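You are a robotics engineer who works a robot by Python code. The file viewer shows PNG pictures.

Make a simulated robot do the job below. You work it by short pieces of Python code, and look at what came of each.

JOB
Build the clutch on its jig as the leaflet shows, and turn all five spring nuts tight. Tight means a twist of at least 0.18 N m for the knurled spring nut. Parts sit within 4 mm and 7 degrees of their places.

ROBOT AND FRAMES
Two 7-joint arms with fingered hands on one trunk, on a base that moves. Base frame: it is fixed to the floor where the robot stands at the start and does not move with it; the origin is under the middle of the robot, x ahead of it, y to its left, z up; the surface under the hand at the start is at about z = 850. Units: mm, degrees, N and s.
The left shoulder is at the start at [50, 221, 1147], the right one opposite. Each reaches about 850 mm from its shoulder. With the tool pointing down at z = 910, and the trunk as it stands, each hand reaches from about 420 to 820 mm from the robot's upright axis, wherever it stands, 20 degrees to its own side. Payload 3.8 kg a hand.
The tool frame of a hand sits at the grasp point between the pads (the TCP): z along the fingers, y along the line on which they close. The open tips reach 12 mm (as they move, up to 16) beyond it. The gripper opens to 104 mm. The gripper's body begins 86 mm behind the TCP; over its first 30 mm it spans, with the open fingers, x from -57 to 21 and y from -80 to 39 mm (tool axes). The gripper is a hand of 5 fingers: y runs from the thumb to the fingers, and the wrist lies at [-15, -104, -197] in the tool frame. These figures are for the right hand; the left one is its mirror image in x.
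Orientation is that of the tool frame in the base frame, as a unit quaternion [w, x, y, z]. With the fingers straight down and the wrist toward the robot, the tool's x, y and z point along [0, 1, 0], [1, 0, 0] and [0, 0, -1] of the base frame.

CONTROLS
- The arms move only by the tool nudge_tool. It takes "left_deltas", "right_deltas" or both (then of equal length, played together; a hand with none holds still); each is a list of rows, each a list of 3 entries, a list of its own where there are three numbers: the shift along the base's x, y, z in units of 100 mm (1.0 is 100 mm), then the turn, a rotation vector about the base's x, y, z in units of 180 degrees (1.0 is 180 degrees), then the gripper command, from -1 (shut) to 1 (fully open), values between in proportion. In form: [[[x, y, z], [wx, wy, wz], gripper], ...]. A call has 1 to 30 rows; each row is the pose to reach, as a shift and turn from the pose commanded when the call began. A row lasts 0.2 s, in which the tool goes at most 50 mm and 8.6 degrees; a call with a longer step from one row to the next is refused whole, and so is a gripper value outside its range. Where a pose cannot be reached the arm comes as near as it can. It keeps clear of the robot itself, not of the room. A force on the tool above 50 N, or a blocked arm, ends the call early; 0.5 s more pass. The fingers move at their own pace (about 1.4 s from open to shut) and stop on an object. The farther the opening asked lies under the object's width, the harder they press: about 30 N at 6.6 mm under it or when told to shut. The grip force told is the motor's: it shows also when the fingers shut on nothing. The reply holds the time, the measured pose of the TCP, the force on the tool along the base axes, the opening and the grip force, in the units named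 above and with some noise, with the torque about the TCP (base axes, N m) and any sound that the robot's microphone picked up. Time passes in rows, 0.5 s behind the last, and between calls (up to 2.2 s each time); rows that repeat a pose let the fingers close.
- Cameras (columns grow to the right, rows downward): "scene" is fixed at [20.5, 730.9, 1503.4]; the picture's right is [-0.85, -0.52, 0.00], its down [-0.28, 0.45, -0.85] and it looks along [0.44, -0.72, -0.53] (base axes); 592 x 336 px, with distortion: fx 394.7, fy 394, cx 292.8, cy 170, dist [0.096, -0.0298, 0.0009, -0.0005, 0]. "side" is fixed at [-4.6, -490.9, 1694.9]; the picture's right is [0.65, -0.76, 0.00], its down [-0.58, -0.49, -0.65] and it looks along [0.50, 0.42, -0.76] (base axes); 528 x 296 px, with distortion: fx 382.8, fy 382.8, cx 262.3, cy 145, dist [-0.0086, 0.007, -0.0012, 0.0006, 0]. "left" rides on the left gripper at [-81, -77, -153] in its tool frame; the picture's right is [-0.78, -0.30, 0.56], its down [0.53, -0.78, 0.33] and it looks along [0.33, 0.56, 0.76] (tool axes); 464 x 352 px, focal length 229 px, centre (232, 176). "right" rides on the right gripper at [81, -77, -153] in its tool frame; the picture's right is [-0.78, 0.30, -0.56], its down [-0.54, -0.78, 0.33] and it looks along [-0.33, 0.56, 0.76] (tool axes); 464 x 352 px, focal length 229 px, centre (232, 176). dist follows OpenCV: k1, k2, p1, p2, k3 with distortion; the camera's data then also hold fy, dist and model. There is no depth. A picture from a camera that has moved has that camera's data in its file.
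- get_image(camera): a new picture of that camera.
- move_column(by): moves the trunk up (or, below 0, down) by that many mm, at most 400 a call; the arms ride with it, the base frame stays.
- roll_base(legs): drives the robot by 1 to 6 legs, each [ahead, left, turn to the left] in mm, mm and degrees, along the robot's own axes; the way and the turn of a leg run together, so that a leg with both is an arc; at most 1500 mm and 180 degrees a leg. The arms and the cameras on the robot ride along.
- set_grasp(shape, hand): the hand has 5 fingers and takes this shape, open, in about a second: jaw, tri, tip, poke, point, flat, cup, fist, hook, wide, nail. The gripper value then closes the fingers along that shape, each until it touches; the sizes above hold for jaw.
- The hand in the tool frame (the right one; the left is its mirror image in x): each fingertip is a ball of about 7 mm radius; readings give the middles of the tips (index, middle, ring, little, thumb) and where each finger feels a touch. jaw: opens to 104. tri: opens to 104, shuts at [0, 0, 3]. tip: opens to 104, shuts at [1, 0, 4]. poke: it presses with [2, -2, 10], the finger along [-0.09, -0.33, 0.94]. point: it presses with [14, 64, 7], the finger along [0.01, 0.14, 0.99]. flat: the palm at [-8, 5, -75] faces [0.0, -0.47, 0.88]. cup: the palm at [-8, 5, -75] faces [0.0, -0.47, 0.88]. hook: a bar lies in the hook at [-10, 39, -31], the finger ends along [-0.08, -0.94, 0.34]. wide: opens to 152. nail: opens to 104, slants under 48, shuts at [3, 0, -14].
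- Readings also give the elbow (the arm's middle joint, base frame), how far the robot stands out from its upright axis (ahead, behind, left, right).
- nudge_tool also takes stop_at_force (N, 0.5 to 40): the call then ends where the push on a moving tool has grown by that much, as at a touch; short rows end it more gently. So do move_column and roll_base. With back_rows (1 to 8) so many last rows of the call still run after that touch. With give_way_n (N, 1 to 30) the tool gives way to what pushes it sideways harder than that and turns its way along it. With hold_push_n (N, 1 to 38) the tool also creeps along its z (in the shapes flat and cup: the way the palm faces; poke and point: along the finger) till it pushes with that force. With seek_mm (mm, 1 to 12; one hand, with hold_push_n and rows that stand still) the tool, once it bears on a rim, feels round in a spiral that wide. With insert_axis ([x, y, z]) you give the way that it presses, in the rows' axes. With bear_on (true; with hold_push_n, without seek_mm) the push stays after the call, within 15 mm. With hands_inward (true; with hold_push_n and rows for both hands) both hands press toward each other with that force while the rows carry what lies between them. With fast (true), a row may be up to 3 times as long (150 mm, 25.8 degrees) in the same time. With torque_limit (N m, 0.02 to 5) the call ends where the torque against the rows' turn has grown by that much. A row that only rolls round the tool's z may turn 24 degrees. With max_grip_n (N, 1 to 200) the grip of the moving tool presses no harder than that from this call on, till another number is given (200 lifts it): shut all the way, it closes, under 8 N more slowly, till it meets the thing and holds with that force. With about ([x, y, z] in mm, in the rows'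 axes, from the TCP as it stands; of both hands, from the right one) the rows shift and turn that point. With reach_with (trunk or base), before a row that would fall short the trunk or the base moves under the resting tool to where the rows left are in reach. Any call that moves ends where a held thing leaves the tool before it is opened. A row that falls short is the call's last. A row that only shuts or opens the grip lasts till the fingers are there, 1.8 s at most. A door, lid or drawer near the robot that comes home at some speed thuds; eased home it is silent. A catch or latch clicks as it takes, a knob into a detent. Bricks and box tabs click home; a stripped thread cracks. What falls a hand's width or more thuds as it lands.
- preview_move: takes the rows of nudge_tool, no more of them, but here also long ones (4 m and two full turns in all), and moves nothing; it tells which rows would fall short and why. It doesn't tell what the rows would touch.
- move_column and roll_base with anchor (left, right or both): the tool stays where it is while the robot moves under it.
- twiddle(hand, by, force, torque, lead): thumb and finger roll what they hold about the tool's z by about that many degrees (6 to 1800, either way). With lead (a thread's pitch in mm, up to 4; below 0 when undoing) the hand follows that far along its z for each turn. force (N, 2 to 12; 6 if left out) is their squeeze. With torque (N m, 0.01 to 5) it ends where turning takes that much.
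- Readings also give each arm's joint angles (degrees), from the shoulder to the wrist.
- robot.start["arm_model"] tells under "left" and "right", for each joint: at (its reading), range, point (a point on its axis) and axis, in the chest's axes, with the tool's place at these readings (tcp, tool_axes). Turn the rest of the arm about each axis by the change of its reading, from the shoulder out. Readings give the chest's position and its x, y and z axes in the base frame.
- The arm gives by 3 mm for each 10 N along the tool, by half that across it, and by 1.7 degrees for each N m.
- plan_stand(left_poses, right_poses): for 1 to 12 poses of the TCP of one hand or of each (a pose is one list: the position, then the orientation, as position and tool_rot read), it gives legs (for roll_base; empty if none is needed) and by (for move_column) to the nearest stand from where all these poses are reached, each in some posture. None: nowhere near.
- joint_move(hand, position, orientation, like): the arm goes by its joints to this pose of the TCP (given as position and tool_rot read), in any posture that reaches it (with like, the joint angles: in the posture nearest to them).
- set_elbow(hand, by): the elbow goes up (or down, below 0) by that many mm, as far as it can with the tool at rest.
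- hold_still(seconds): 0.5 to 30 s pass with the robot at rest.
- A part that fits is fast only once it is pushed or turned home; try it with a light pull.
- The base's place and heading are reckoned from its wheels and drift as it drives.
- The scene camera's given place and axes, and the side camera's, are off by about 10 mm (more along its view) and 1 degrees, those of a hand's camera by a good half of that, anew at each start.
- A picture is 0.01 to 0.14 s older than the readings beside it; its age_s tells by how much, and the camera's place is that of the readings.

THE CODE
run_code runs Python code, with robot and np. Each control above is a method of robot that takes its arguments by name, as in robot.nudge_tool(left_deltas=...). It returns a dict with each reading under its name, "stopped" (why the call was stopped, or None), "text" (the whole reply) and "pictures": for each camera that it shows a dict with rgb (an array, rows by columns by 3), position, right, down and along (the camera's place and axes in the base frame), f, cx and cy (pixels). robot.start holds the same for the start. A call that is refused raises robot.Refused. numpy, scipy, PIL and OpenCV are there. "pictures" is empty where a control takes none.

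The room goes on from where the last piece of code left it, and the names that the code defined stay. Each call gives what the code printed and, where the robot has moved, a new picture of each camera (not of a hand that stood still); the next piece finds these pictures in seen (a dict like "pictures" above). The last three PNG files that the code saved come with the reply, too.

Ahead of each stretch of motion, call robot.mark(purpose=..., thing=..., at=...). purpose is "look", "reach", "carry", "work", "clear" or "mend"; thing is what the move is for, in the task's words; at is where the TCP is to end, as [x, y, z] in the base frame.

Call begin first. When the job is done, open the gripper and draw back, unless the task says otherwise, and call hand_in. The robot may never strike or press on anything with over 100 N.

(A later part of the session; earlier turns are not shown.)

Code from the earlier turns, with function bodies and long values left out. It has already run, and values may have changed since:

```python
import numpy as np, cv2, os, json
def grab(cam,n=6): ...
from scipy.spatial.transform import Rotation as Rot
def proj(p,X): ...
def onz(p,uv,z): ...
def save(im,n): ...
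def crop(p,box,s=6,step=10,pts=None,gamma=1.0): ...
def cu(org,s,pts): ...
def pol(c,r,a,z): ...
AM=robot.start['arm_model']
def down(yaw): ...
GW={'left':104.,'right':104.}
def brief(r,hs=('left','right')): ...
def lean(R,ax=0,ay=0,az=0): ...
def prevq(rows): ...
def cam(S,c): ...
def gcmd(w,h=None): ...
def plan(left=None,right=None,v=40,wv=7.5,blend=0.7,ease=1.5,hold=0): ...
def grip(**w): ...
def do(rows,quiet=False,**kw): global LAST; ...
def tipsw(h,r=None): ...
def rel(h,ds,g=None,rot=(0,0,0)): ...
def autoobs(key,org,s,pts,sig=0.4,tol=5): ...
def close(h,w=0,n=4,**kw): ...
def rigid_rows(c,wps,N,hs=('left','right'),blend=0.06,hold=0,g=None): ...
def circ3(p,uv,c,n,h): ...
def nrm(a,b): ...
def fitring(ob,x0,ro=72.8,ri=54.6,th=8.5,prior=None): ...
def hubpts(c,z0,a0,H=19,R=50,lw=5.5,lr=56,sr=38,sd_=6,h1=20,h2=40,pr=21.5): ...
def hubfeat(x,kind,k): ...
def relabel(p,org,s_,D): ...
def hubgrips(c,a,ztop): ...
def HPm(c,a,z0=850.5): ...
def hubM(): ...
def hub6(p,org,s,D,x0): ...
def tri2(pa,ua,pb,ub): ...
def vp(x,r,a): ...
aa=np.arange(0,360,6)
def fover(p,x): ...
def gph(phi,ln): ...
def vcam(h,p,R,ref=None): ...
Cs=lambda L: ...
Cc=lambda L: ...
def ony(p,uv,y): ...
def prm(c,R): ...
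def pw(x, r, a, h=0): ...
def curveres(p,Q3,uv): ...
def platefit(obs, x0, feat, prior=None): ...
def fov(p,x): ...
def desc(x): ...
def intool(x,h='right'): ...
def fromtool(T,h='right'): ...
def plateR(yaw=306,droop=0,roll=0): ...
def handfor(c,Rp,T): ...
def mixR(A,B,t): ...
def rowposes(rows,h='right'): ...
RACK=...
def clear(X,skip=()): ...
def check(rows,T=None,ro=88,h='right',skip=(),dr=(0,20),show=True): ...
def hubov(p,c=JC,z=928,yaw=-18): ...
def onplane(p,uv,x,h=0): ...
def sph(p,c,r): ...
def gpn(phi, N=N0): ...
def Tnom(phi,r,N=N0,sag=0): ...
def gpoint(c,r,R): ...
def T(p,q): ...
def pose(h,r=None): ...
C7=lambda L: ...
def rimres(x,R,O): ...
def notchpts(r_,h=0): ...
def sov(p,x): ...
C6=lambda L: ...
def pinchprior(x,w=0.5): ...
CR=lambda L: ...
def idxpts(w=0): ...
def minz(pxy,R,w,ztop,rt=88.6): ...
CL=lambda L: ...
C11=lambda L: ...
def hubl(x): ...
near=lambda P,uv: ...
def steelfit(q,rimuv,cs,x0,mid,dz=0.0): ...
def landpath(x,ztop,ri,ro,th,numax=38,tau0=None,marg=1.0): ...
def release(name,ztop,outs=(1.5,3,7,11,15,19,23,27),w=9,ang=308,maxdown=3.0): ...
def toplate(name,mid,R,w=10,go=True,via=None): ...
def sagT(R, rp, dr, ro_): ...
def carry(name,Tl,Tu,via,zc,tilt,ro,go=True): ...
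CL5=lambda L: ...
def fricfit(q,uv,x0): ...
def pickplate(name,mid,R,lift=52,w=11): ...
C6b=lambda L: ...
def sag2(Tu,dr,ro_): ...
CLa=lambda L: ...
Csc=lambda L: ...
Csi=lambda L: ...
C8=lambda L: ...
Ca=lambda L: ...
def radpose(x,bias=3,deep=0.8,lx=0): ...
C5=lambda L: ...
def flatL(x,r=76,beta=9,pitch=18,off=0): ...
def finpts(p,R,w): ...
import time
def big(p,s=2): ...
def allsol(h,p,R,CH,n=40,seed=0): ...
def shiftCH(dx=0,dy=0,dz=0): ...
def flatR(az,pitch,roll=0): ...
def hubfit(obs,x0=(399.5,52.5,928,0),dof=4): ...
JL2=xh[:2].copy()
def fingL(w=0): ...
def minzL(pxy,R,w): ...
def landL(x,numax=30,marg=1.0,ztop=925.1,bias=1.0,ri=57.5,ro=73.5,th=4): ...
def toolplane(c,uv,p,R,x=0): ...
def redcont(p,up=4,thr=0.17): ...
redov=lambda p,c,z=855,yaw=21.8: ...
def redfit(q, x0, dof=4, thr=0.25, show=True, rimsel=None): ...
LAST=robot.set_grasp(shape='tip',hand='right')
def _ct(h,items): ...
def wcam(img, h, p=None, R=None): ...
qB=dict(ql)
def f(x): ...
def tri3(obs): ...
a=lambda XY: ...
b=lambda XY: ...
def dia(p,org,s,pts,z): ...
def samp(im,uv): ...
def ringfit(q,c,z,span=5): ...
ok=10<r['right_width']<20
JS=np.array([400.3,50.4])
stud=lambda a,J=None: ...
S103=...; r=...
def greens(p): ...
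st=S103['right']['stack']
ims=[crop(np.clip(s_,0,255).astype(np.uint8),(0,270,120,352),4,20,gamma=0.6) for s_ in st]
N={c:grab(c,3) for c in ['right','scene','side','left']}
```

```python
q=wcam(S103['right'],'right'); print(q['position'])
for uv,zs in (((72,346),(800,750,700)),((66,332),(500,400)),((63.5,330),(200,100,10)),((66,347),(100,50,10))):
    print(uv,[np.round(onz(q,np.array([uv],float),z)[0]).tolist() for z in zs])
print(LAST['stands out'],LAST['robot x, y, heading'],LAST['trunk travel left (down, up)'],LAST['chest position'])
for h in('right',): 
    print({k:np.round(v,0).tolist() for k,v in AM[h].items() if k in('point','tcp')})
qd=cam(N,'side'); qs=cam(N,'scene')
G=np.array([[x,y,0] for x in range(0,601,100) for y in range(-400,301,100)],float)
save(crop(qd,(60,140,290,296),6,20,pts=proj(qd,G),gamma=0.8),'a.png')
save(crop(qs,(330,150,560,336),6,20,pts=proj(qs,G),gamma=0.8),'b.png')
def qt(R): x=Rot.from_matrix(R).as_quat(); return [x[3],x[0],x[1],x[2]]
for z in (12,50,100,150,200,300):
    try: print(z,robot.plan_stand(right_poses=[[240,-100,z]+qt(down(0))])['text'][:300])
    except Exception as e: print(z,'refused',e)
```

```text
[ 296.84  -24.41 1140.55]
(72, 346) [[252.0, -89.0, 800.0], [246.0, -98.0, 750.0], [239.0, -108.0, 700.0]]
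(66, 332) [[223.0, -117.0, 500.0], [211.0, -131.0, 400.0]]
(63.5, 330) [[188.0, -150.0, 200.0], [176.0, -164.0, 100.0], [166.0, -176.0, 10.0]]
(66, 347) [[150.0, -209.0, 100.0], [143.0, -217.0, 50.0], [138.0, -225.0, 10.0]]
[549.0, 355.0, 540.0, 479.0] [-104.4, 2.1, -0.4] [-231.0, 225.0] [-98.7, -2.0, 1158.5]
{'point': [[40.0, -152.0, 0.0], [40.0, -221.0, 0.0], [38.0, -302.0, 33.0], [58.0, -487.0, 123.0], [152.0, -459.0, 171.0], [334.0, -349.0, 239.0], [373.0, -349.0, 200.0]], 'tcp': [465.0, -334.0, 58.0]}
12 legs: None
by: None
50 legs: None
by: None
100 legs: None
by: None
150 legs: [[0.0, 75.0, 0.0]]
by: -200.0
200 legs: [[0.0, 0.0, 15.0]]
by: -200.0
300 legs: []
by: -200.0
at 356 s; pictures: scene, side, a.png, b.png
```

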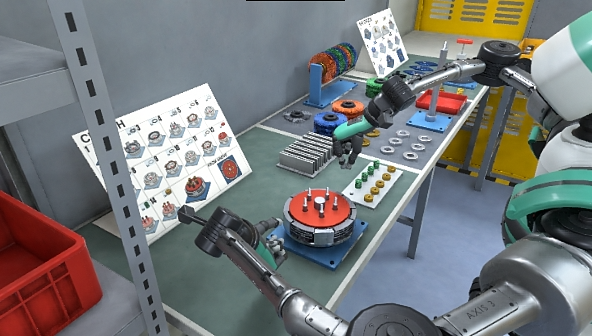

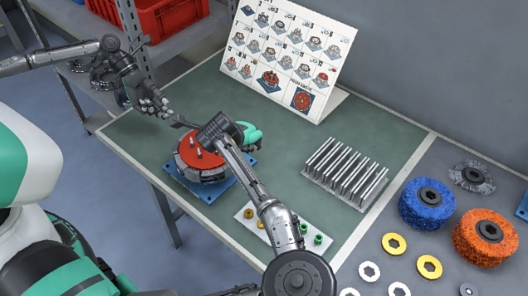

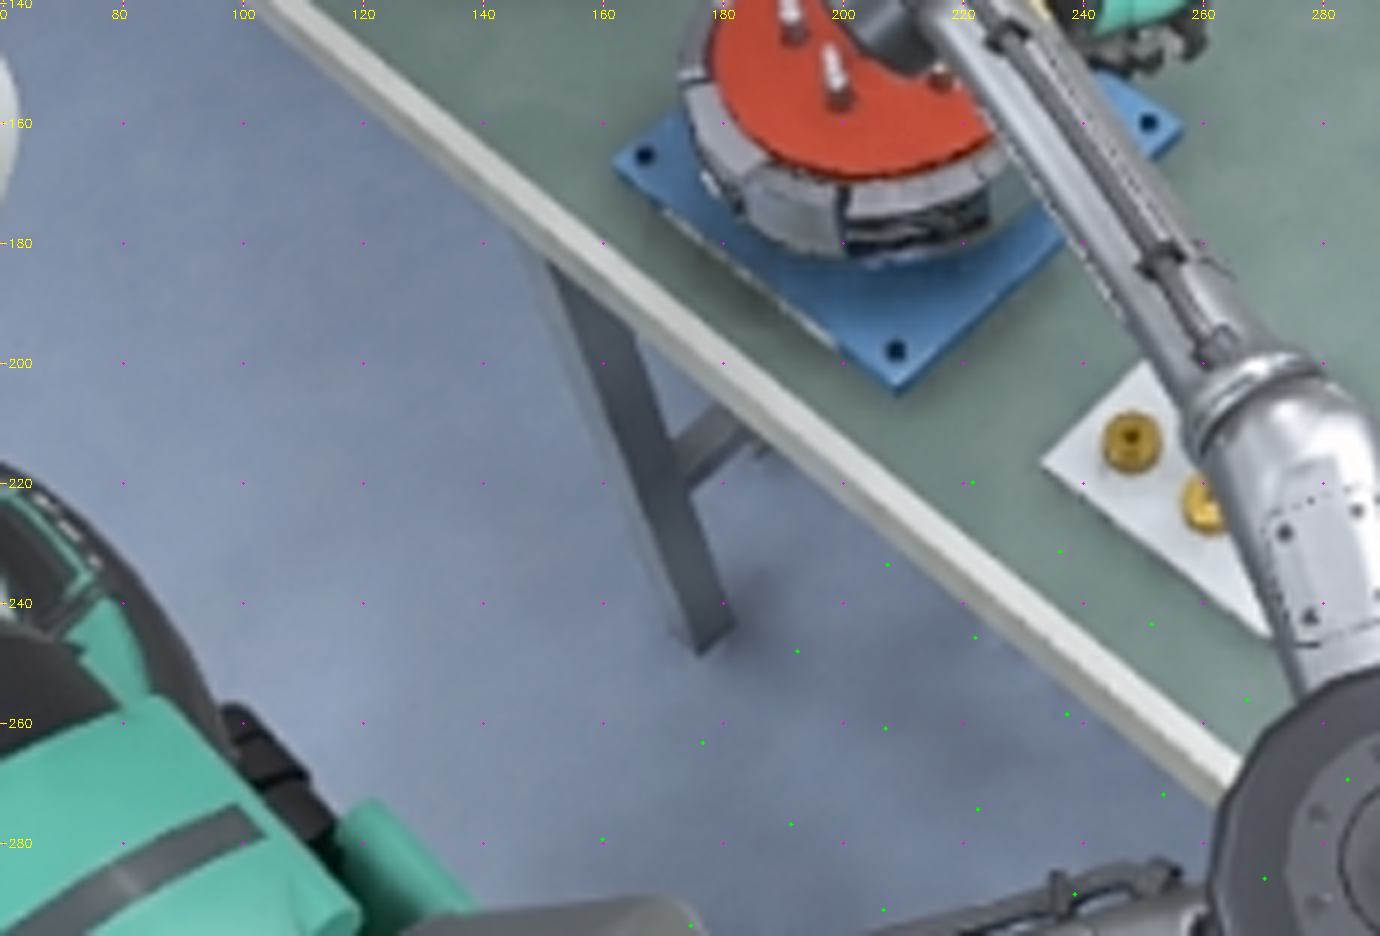

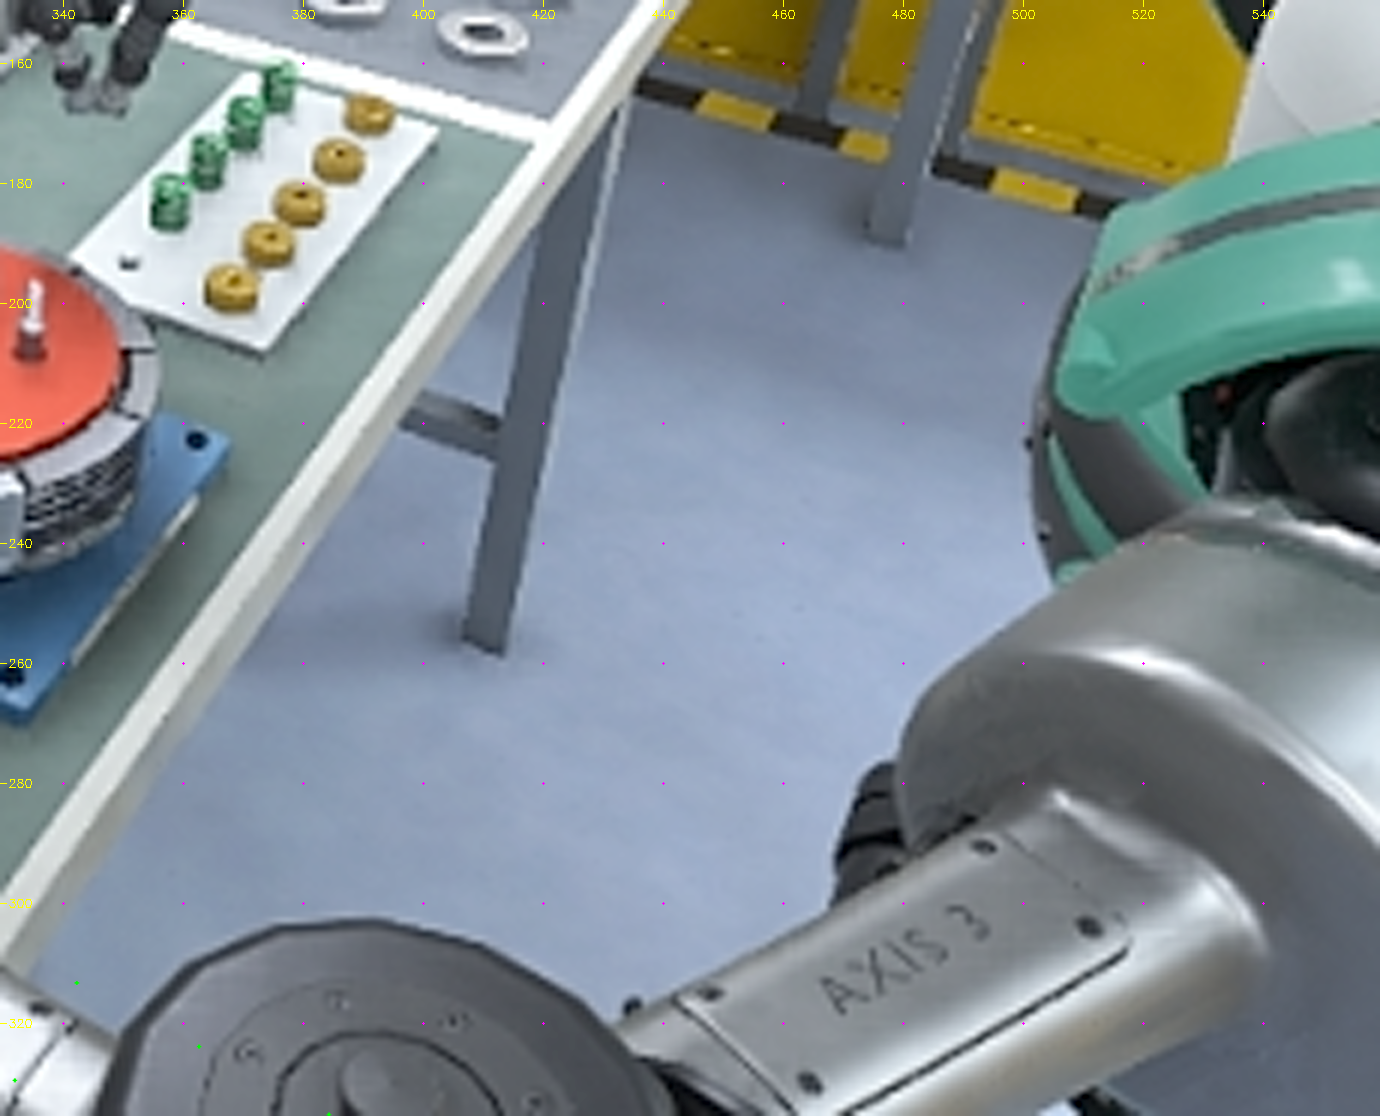

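```python
def ps(p,R,h='right'):
    t=robot.plan_stand(**{h+'_poses':[list(map(float,p))+qt(R)]}); return t.get('legs'),t.get('by')
for ax in (0,15,28,40):
    for z in (120,100,80,60,40,20):
        l=ps([240,-200,z],lean(down(0),ax=-ax)); l2=ps([240,-200,z],lean(down(0),ax=ax))
        print(ax,z,l,l2)
print(np.round(lean(down(0),ax=28)@[-15,-104,-197]))
```

```text
0 120 (None, None) (None, None)
0 100 (None, None) (None, None)
0 80 (None, None) (None, None)
0 60 (None, None) (None, None)
0 40 (None, None) (None, None)
0 20 (None, None) (None, None)
15 120 (None, None) ([[75.0, 0.0, 0.0]], -200.0)
15 100 (None, None) (None, None)
15 80 (None, None) (None, None)
15 60 (None, None) (None, None)
15 40 (None, None) (None, None)
15 20 (None, None) (None, None)
28 120 (None, None) ([[75.0, 0.0, 0.0]], -200.0)
28 100 (None, None) ([[75.0, -375.0, 0.0], [0.0, 0.0, 90.0]], -200.0)
28 80 (None, None) (None, None)
28 60 (None, None) (None, None)
28 40 (None, None) (None, None)
28 20 (None, None) (None, None)
40 120 (None, None) ([[150.0, 75.0, 0.0]], -200.0)
40 100 (None, None) (None, None)
40 80 (None, None) (None, None)
40 60 (None, None) (None, None)
40 40 (None, None) (None, None)
40 20 (None, None) (None, None)
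[  1. -15. 223.]
at 356 s; pictures: scene, side
```

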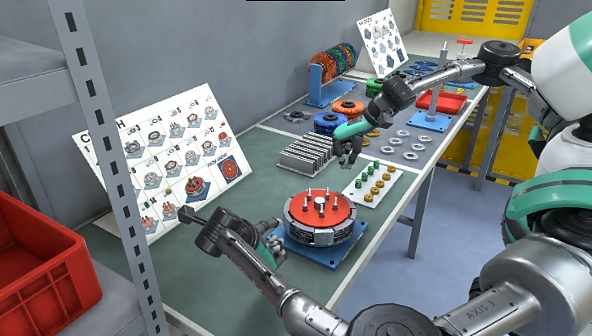

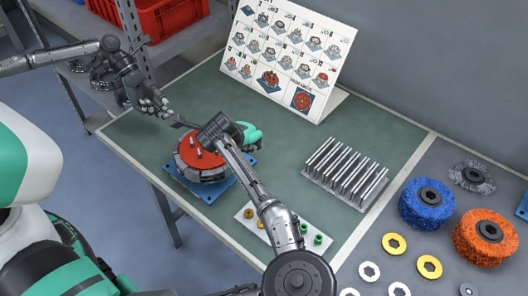

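```python
pr,Rr=pose('right')
def pv(p,R,h='right',g=0):
    p0,R0=pose(h); t=robot.preview_move(**{h+'_deltas':[[((np.array(p)-p0)/100).tolist(),(Rot.from_matrix(R@R0.T).as_rotvec()/np.pi).tolist(),g]]})
    return [l for l in t['text'].split('\n') if 'fingertips' not in l]
for p in ([100,-300,120],[100,-300,80],[100,-300,50],[100,-300,15],[200,-230,80],[200,-230,50],[200,-230,15]):
    print(p,pv(p,lean(down(0),ax=28)))
print([k for k in robot.start.keys()]); print(robot.start['text'][:1500])
```

```text
[100, -300, 120] ['right hand would fall short: row 1 (row 1: the arm is stretched; short by 246.0 mm and 9.0 degrees; the last pose is in reach with the trunk moved by -200.0 mm; with reach_with the robot looks for a place from which the rows are in reach)']
[100, -300, 80] ['right hand would fall short: row 1 (row 1: the arm is stretched; short by 290.0 mm and 9.0 degrees; the last pose is in reach with the trunk moved by -200.0 mm; with reach_with the robot looks for a place from which the rows are in reach)']
[100, -300, 50] ['right hand would fall short: row 1 (row 1: the arm is stretched; short by 323.0 mm and 10.0 degrees; no clear posture reaches the last pose from here; with reach_with the robot looks for a place from which the rows are in reach)']
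[100, -300, 15] ['right hand would fall short: row 1 (row 1: the arm is stretched; short by 361.0 mm and 11.0 degrees; no clear posture reaches the last pose from here; with reach_with the robot looks for a place from which the rows are in reach)']
[200, -230, 80] ['right hand would fall short: row 1 (row 1: the arm is stretched; short by 318.0 mm and 11.0 degrees; no clear posture reaches the last pose from here; with reach_with the robot looks for a place from which the rows are in reach)']
[200, -230, 50] ['right hand would fall short: row 1 (row 1: the arm is stretched; short by 349.0 mm and 12.0 degrees; no clear posture reaches the last pose from here; with reach_with the robot looks for a place from which the rows are in reach)']
[200, -230, 15] ['right hand would fall short: row 1 (row 1: the arm is stretched; short by 383.0 mm and 13.0 degrees; no clear posture reaches the last pose from here; with reach_with the robot looks for a place from which the rows are in reach)']
['stopped', 'text', 'clock', 'left_position', 'left_tool_rot', 'left_force', 'left_moment', 'left_width', 'left_grasp_force', 'left_shape', 'left_fingertips', 'left_joint angles', 'left_elbow', 'right_position', 'right_tool_rot', 'right_force', 'right_moment', 'right_width', 'right_grasp_force', 'right_shape', 'right_fingertips', 'right_joint angles', 'right_elbow', 'trunk travel left (down, up)', 'robot x, y, heading', 'stands out', 'chest position', 'chest axes', 'pictures', 'arm_model']
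clock: 0.0
left_position: [606.9, 77.9, 1107.9]
left_tool_rot: [0.0, 0.708, 0.707, 0.0]
left_force: [0.2, 0.8, -0.9]
left_moment: [0.01, 0.0, -0.02]
left_width: 104.0
left_grasp_force: 0.0
left_shape: jaw
left_fingertips: [[-5.9, 57.1, 2.9], [11.2, 59.0, 3.8], [28.4, 59.9, -0.2], [43.3, 57.2, -18.9], [0.2, -59.5, 2.1]]
left_joint angles: [78.2, 8.8, -31.1, 85.5, 24.6, -109.6, 31.9]
left_elbow: [332.6, 249.5, 1075.4]
right_position: [480.8, -335.0, 1143.7]
right_tool_rot: [-0.001, 0.707, 0.707, -0.001]
right_force: [0.2, 0.3, -0.2]
right_moment: [0.01, 0.0, -0.01]
right_width: 103.9
right_grasp_force: 0.1
right_shape: jaw
right_fingertips: [[6.1, 57.8, 3.0], [-10.9, 58.5, 3.7], [-28.5, 58.9, -0.8], [-43.2, 56.9, -18.7], [-0.4, -58.6, 1.7]]
right_joint angles: [3.6, 112.0, 26.7, 111.2, 99.9, -68.8, 31.9]
right_elbow: [85.8, -488.6, 1266.2]
trunk travel left (down, up): [-225.0, 231.0]
robot x, y, heading: [4.3, 0.3, 0.1]
stands out: [684.0, 316.0, 321.0, 563.0]
chest position: [10.8, -0.5, 1152.1]
chest axes: [[0.99, 0.0, -0.1411], [0.0, 1.0, 0.0001], [0.1411, -0.0001, 0.99]]
at 356 s; pictures: scene, side
```

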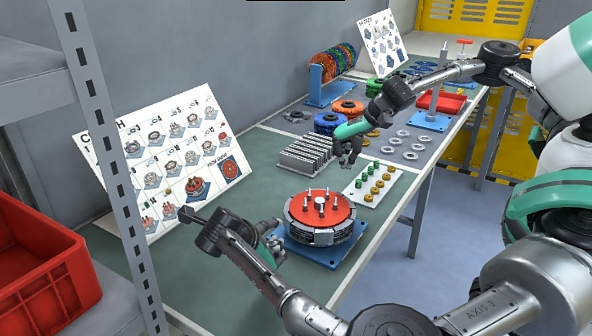

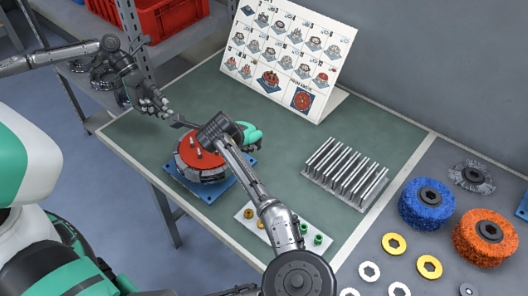

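```python
import re
def reach(p,R,h='right'):
    t=pv(p,R,h)[0]; m=re.search(r'trunk moved by (-?[\d.]+)',t)
    return (float(m.group(1)) if m and 'base' not in t.split('with reach_with')[0] else None),t
t0=time.time()
def lowest(x,y,R,lo=0,hi=130,n=5,h='right'):
    if reach([x,y,hi],R,h)[0] is None: return None
    for i in range(n):
        m=(lo+hi)/2
        if reach([x,y,m],R,h)[0] is not None: hi=m
        else: lo=m
    return round(hi)
for x,y in ((100,-300),(40,-330),(-20,-330),(150,-260),(100,-360)):
    print(x,y,[lowest(x,y,lean(down(0),ax=ax)) for ax in (22,30,38)],round(time.time()-t0))
```

```text
100 -300 [77, 77, 85] 11
40 -330 [77, 77, 81] 24
-20 -330 [81, 77, 81] 37
150 -260 [77, 81, 93] 49
100 -360 [85, 89, 98] 62
at 356 s; pictures: scene, side
```

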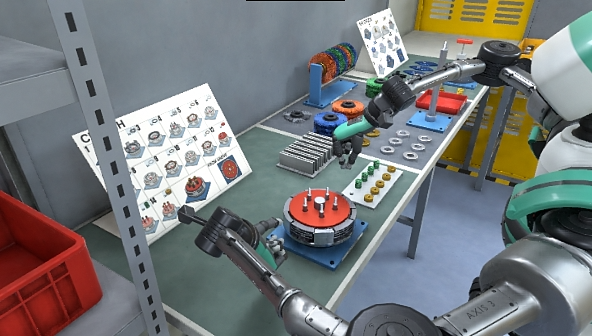

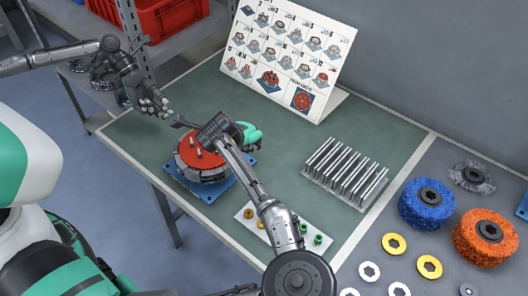

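```python
SP=[np.array([401.5,y]) for y in (-141.0,-185.2,-229.3,-273.4,-317.4)]
q=wcam(S103['right'],'right'); print([np.round(ringfit(q,SP[i],882)[0],1).tolist() for i in (1,2,3)])
# the studs, from this free view
uvs=cu((0,0),2,[(1073-928,155),(1173-928,122),(1264-928,192),(1247-928,273),(1122-928,263)])
save(crop(q,(40,40,200,180),7,10,pts=proj(q,pol(JS,37.7,54.2+72*np.arange(5),970.5))),'b.png'); q103=q
Rs=down(8); c=SP[1]; pg=np.array([*(c+1.4*Rs[:2,1]),878.0])
robot.mark(purpose='reach',thing='spring',at=pg.tolist())
LAST=robot.set_grasp(shape='tri',hand='right'); GW['right']=104
pr,Rr=pose('right')
rows=plan(right=[([400,-160,955],mixR(Rr,Rs,0.8),50),(pg+[0,0,28],Rs,34,26)],v=30,blend=0.8,ease=1.5,hold=1); r=do(rows,max_grip_n=200); print(r['right_fingertips'])
S104={'right':grab('right',4)}; q=wcam(S104['right'],'right'); c,sc_=ringfit(q,SP[1],882); print(c,sc_)
save(crop(q,(160,160,300,290),7,10,pts=proj(q,np.vstack([pol(c,9.5,aa[::3],882),tipsw('right')[[0,1,4]]]))),'a.png')
```

```text
[[401.2, -187.3], [400.9, -231.4], [400.8, -275.3]]
t 359.1 stopped: None
  right [ 404.1 -185.1  907.2] z [ 0.   -0.01 -1.  ] y [ 0.99  0.15 -0.  ] F [0.1, 0.4, -0.6] M [-0.03, 0.0, -0.01] w 31.5 gf 0.1 q [ 105   62 -106  120   56  -58   61]
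  > right joints allow a turn about the tool's z of: [130.0, -200.0]
[[7.5, 21.3, 4.0], [-8.5, 21.4, 2.5], [-25.2, -7.4, -56.3], [-36.2, -8.1, -62.5], [0.3, -19.0, 2.1]]
[ 401.86 -186.19] 14.5
at 359 s; pictures: scene, right, side, b.png, a.png
```

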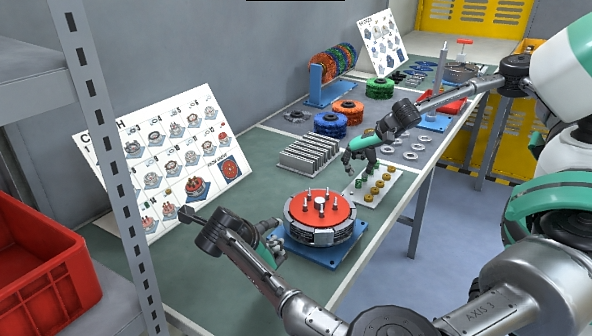

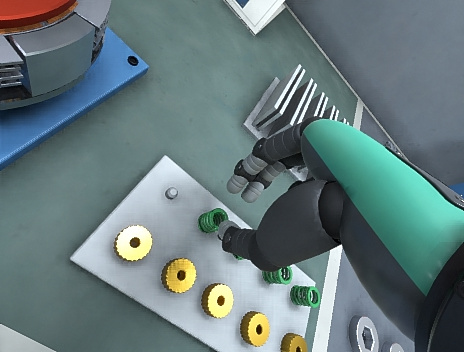

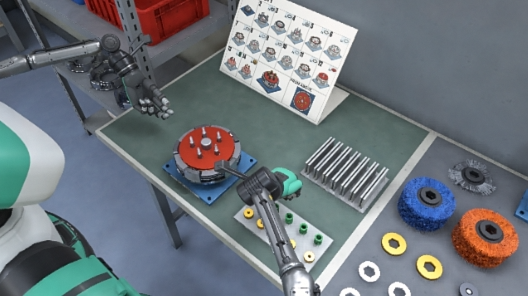

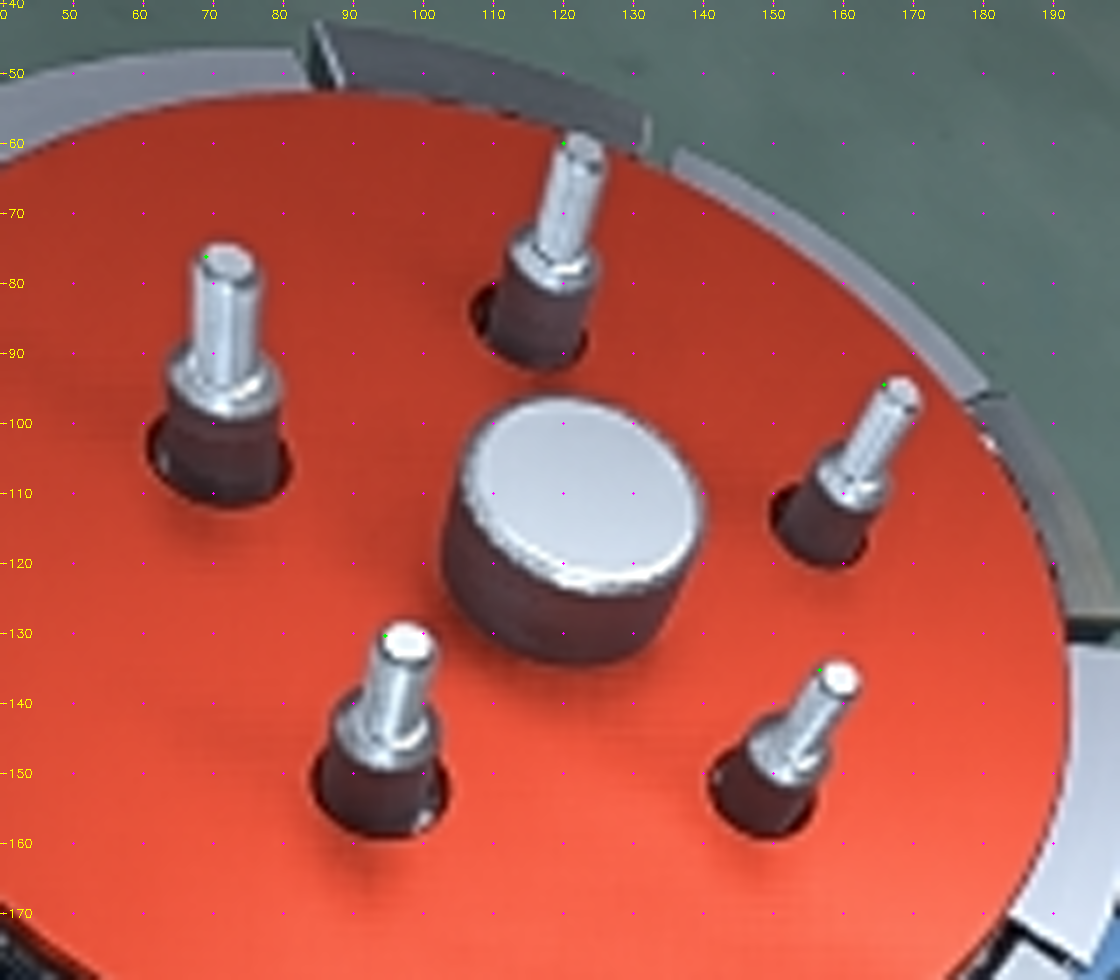

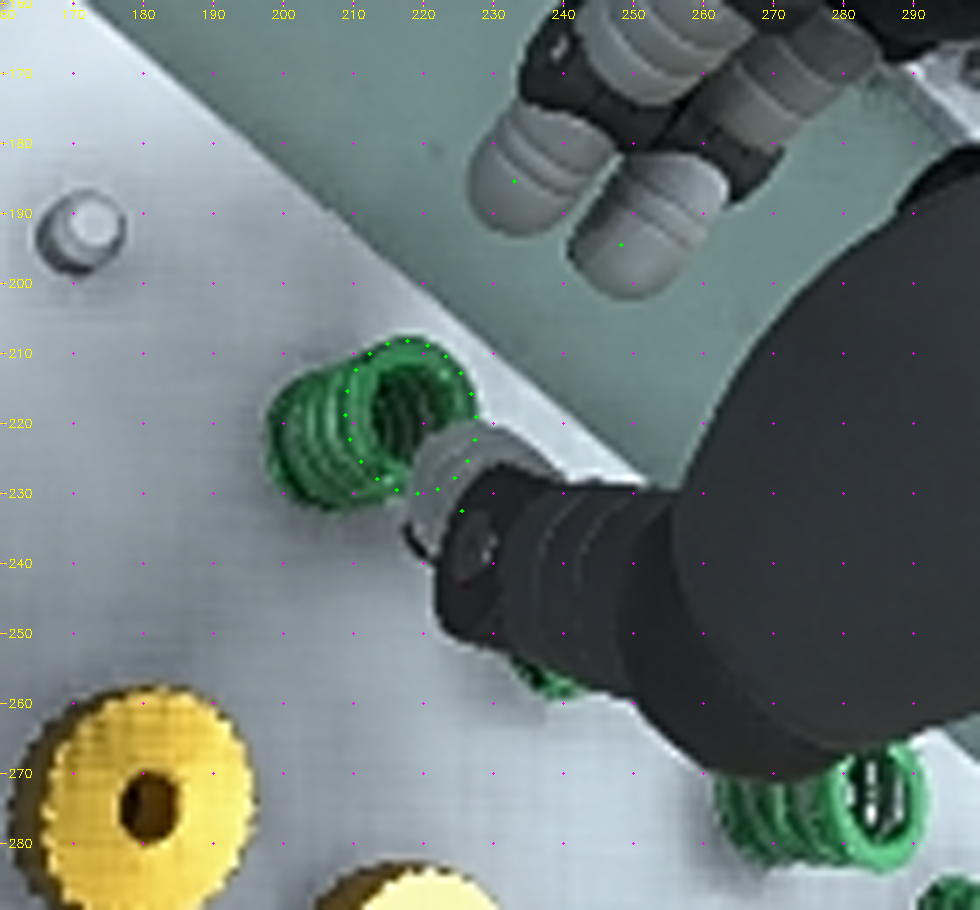

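```python
pg=np.array([*(c+1.4*Rs[:2,1]+0.3*Rs[:2,0]),878.0])
rows=plan(right=[(pg+[0,0,15],Rs,38,10),(pg,Rs,33,7)],blend=0.5,ease=1.3); r=do(rows); print(r['right_fingertips'])
def ringtool(img,z=-3.5,c=(0,-1.4)):
    qq=wcam(img,'right',np.array([0,0,1000.]),down(0)); x,s=ringfit(qq,[c[1],c[0]],1000-z,4); return np.round([x[1],x[0]],2),s
im0=grab('right',3); print('before',ringtool(im0,-4))
r=close('right',0,3,max_grip_n=3); print(r['right_fingertips'])
im1=grab('right',1); print('closed',ringtool(im1,-4))
r=do(rel('right',[(0,0,2.5)],g=0)); print(r['right_fingertips'])
im2=grab('right',1); print('lifted',ringtool(im2,-4))
LAST=robot.hold_still(seconds=2); brief(LAST,['right']); print(LAST['right_fingertips'])
im3=grab('right',1); print('2 s on',ringtool(im3,-4))
save(np.hstack([crop(i,(205,170,270,250),6,10) for i in (im0,im1,im2,im3)]),'a.png')
```

```text
t 360.4 stopped: None
  right [ 403.4 -184.9  877.5] z [ 0.  0. -1.] y [0.99 0.14 0.  ] F [0.5, 0.6, -0.4] M [-0.01, 0.01, -0.02] w 32.7 gf 0.1 q [ 102   62 -107  119   51  -55   64]
  > right joints allow a turn about the tool's z of: [130.0, -200.0]
[[9.1, 24.1, 3.9], [-9.5, 23.8, 4.8], [-24.8, -7.8, -54.6], [-36.8, -8.8, -61.4], [0.0, -23.9, 2.5]]
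before (array([-0.52, -1.37]), np.float64(16.3))
t 362.5 stopped: None
  right [ 403.4 -184.9  877.9] z [ 0.01  0.01 -1.  ] y [0.99 0.14 0.01] F [0.3, 0.4, 0.8] M [0.0, -0.04, -0.04] w 8.6 gf 3.2 q [ 102   62 -107  119   51  -55   64]
  > left_mean force: [-0.09, -0.24, -0.07]
  > right_mean force: [0.12, -0.08, 0.13]
  > right_touch: [[5.8, 5.1, 4.3], [-4.6, 4.5, 3.9], -, -, [-0.2, -12.3, 3.4]]
  > right joints allow a turn about the tool's z of: [130.0, -200.0]
[[8.8, 10.3, 5.8], [-8.5, 10.6, 4.1], [-24.5, -7.4, -60.6], [-36.2, -7.5, -66.1], [-0.9, -17.9, 4.3]]
closed (array([-0.15, -1.24]), np.float64(15.1))
t 363.0 stopped: None
  right [ 403.3 -184.6  879.3] z [ 0.  0. -1.] y [0.99 0.14 0.  ] F [0.4, 0.5, -0.3] M [0.02, -0.02, -0.01] w 8.6 gf 2.5 q [ 102   62 -107  119   51  -55   63]
  > right_touch: [[6.4, 5.6, 4.2], [-5.1, 5.6, 4.0], -, -, [-0.6, -12.4, 4.5]]
  > right joints allow a turn about the tool's z of: [130.0, -200.0]
[[8.8, 10.3, 5.8], [-8.5, 10.6, 4.1], [-24.2, -6.9, -60.0], [-36.2, -7.5, -66.1], [-0.9, -17.9, 4.3]]
lifted (array([-0.48, -1.11]), np.float64(13.2))
t 365.0 stopped: None
  right [ 403.4 -184.6  879.4] z [ 0.  0. -1.] y [0.99 0.14 0.  ] F [-0.9, -1.1, -0.2] M [0.0, 0.02, 0.02] w 8.6 gf 2.8 q [ 102   62 -107  119   51  -55   63]
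  > left_mean force: [0.0, 0.09, 0.09]
  > right_mean force: [0.07, 0.04, -0.26]
  > right_touch: [[6.4, 4.9, 4.5], [-5.0, 4.5, 3.7], -, -, [0.2, -11.7, 3.9]]
[[8.8, 10.3, 5.8], [-8.5, 10.6, 4.1], [-24.2, -6.9, -60.0], [-36.2, -7.5, -66.1], [-0.9, -17.9, 4.3]]
2 s on (array([-0.38, -1.15]), np.float64(12.7))
at 365 s; pictures: scene, right, side, a.png
```

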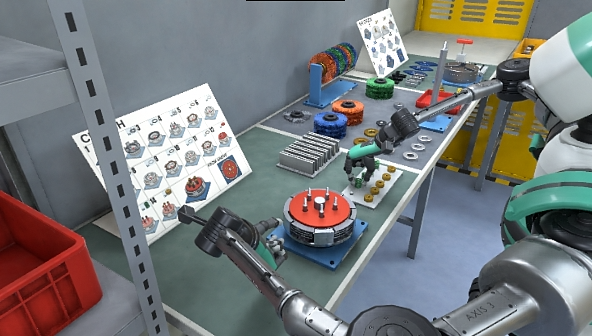

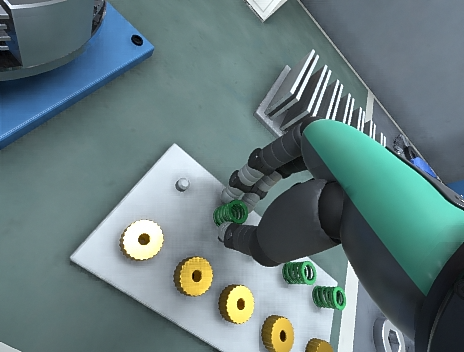

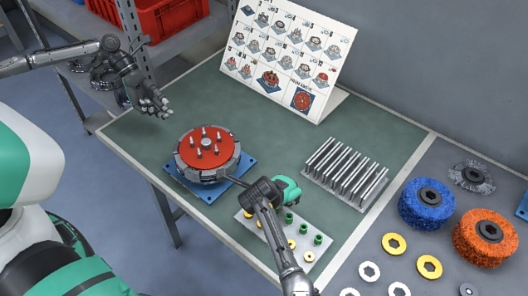

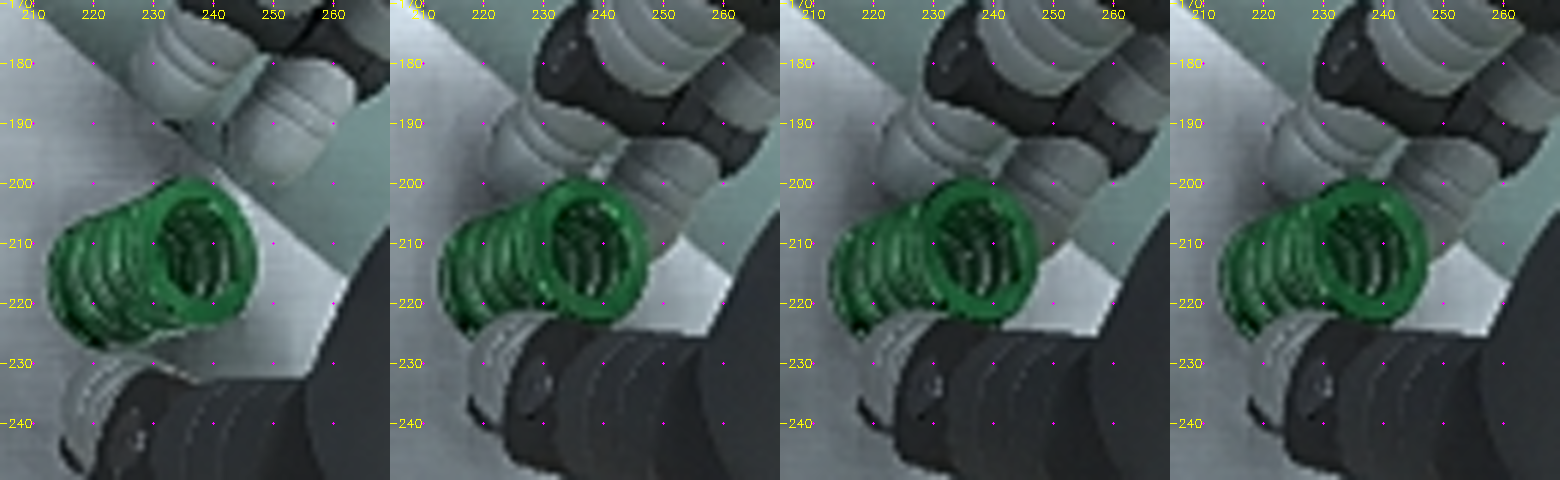

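```python
JS=np.array([400.5,49.8])
robot.mark(purpose='carry',thing='spring',at=[*stud(126).tolist(),955])
pr,Rr=pose('right')
rows=plan(right=[(pr+[0,0,12],Rr,0,7),(pr+[0,8,26],lean(Rr,az=-3),0,12)],blend=0.6,ease=1.5); r=do(rows); print(r['right_fingertips'])
im4=grab('right',2); e4,s4=ringtool(im4,-4); print('off the peg',e4,s4)
save(np.hstack([crop(i,(205,170,270,250),6,10) for i in (im3,im4)]),'a.png')
```

```text
t 366.3 stopped: None
  right [ 403.4 -177.8  904.9] z [ 0.  0. -1.] y [0.98 0.19 0.  ] F [-0.8, 0.5, 0.6] M [0.01, 0.0, -0.01] w 8.1 gf 2.9 q [ 104   62 -106  119   56  -56   58]
  > right_touch: [[6.1, 6.4, 5.8], [-5.2, 5.5, 4.9], -, -, [-0.2, -12.8, 4.7]]
  > right joints allow a turn about the tool's z of: [130.0, -200.0]
[[8.8, 10.3, 5.8], [-8.5, 10.6, 4.1], [-24.2, -6.9, -60.0], [-36.2, -7.5, -66.1], [0.1, -18.6, 3.8]]
off the peg [ 0.64 -1.7 ] 9.8
at 366 s; pictures: scene, right, side, a.png
```

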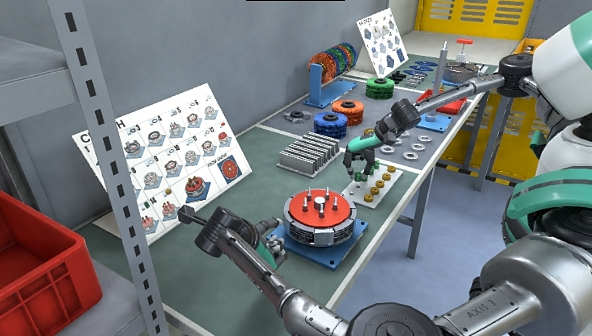

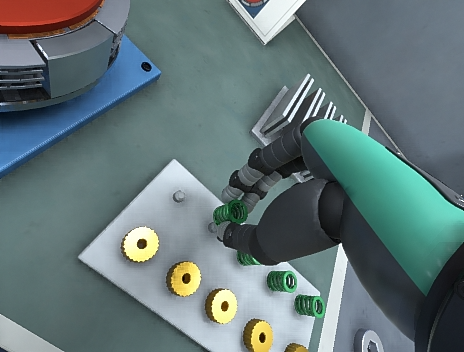

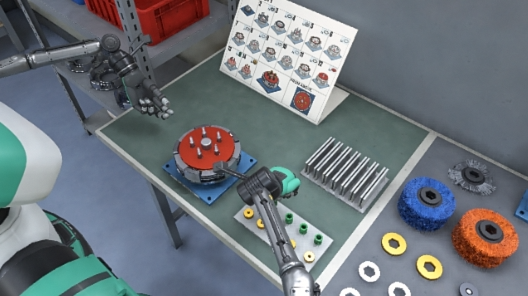

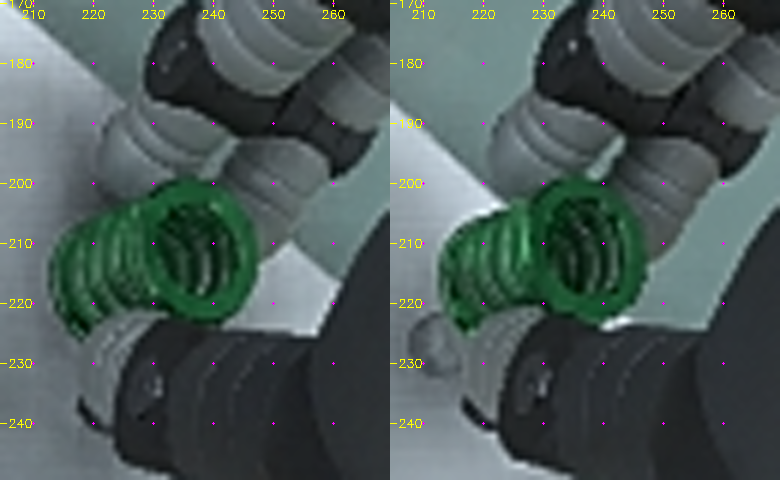

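```python
ST=lambda J,z: pol(J,37.7,54.2+72*np.arange(5),z)
def hoverpath(a,yaw,off=(0,-1.4),zh=1000.,v=24):
    pr,Rr=pose('right'); Rd=down(yaw); ph=np.array([*(stud(a)-Rd[:2,:2]@off),zh])
    m=np.array([402.,-55,1004]); 
    return plan(right=[(pr+[0,6,30],mixR(Rr,Rd,0.1),0),([402,max(pr[1]+45,-110),975],mixR(Rr,Rd,0.45),0),(m,mixR(Rr,Rd,0.7),0),(ph+[0,-6,9],Rd,0),(ph,Rd,0,9)],v=v,wv=5,blend=1.0,ease=2)
rows=hoverpath(126,38); prevq(rows); print([np.round(p).astype(int).tolist() for p,R in rowposes(rows)])
r=do(rows); print(r['right_fingertips'])
S105={c:grab(c,6) for c in ['left','right']}; L105=LAST
q=wcam(S105['right'],'right'); ql=dict(qB,rgb=S105['left']['rgb']); pr,Rr=pose('right'); print(ringtool(S105['right'],-4))
save(crop(q,(170,150,290,270),9,10,pts=proj(q,np.vstack([ST(JS,970.5),ST(JS,948.5)]))),'a.png')
save(crop(ql,(245,210,345,320),10,10,pts=proj(ql,np.vstack([ST(JL2,970.5),[[*stud(126,JL2),z] for z in (981,992,1004)]]))),'b.png')
```

```text
[16] ['every row is in reach']
[[403, -176, 910], [403, -169, 926], [403, -156, 943], [403, -138, 956], [402, -118, 969], [402, -98, 981], [402, -77, 991], [401, -56, 999], [398, -34, 1004], [394, -11, 1006], [390, 12, 1007], [386, 35, 1007], [383, 55, 1007], [380, 71, 1005], [380, 79, 1001], [379, 81, 1000]]
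t 369.8 stopped: None
  right [378.7  82.1 999.7] z [-0. -0. -1.] y [ 0.79  0.61 -0.  ] F [-0.7, 0.3, -0.8] M [0.02, 0.0, -0.01] w 8.4 gf 3.1 q [111  23 -96 103  74 -60  50]
  > right_touch: [[6.8, 6.2, 4.2], [-5.3, 5.9, 3.7], -, -, [0.5, -11.5, 4.7]]
  > right joints allow a turn about the tool's z of: [130.0, -130.0]
[[10.0, 10.4, 5.3], [-8.5, 10.6, 4.1], [-24.2, -6.9, -60.0], [-36.2, -7.5, -66.1], [0.2, -18.1, 3.0]]
(array([ 0.74, -0.89]), np.float64(14.1))
at 370 s; pictures: scene, right, side, a.png, b.png
```

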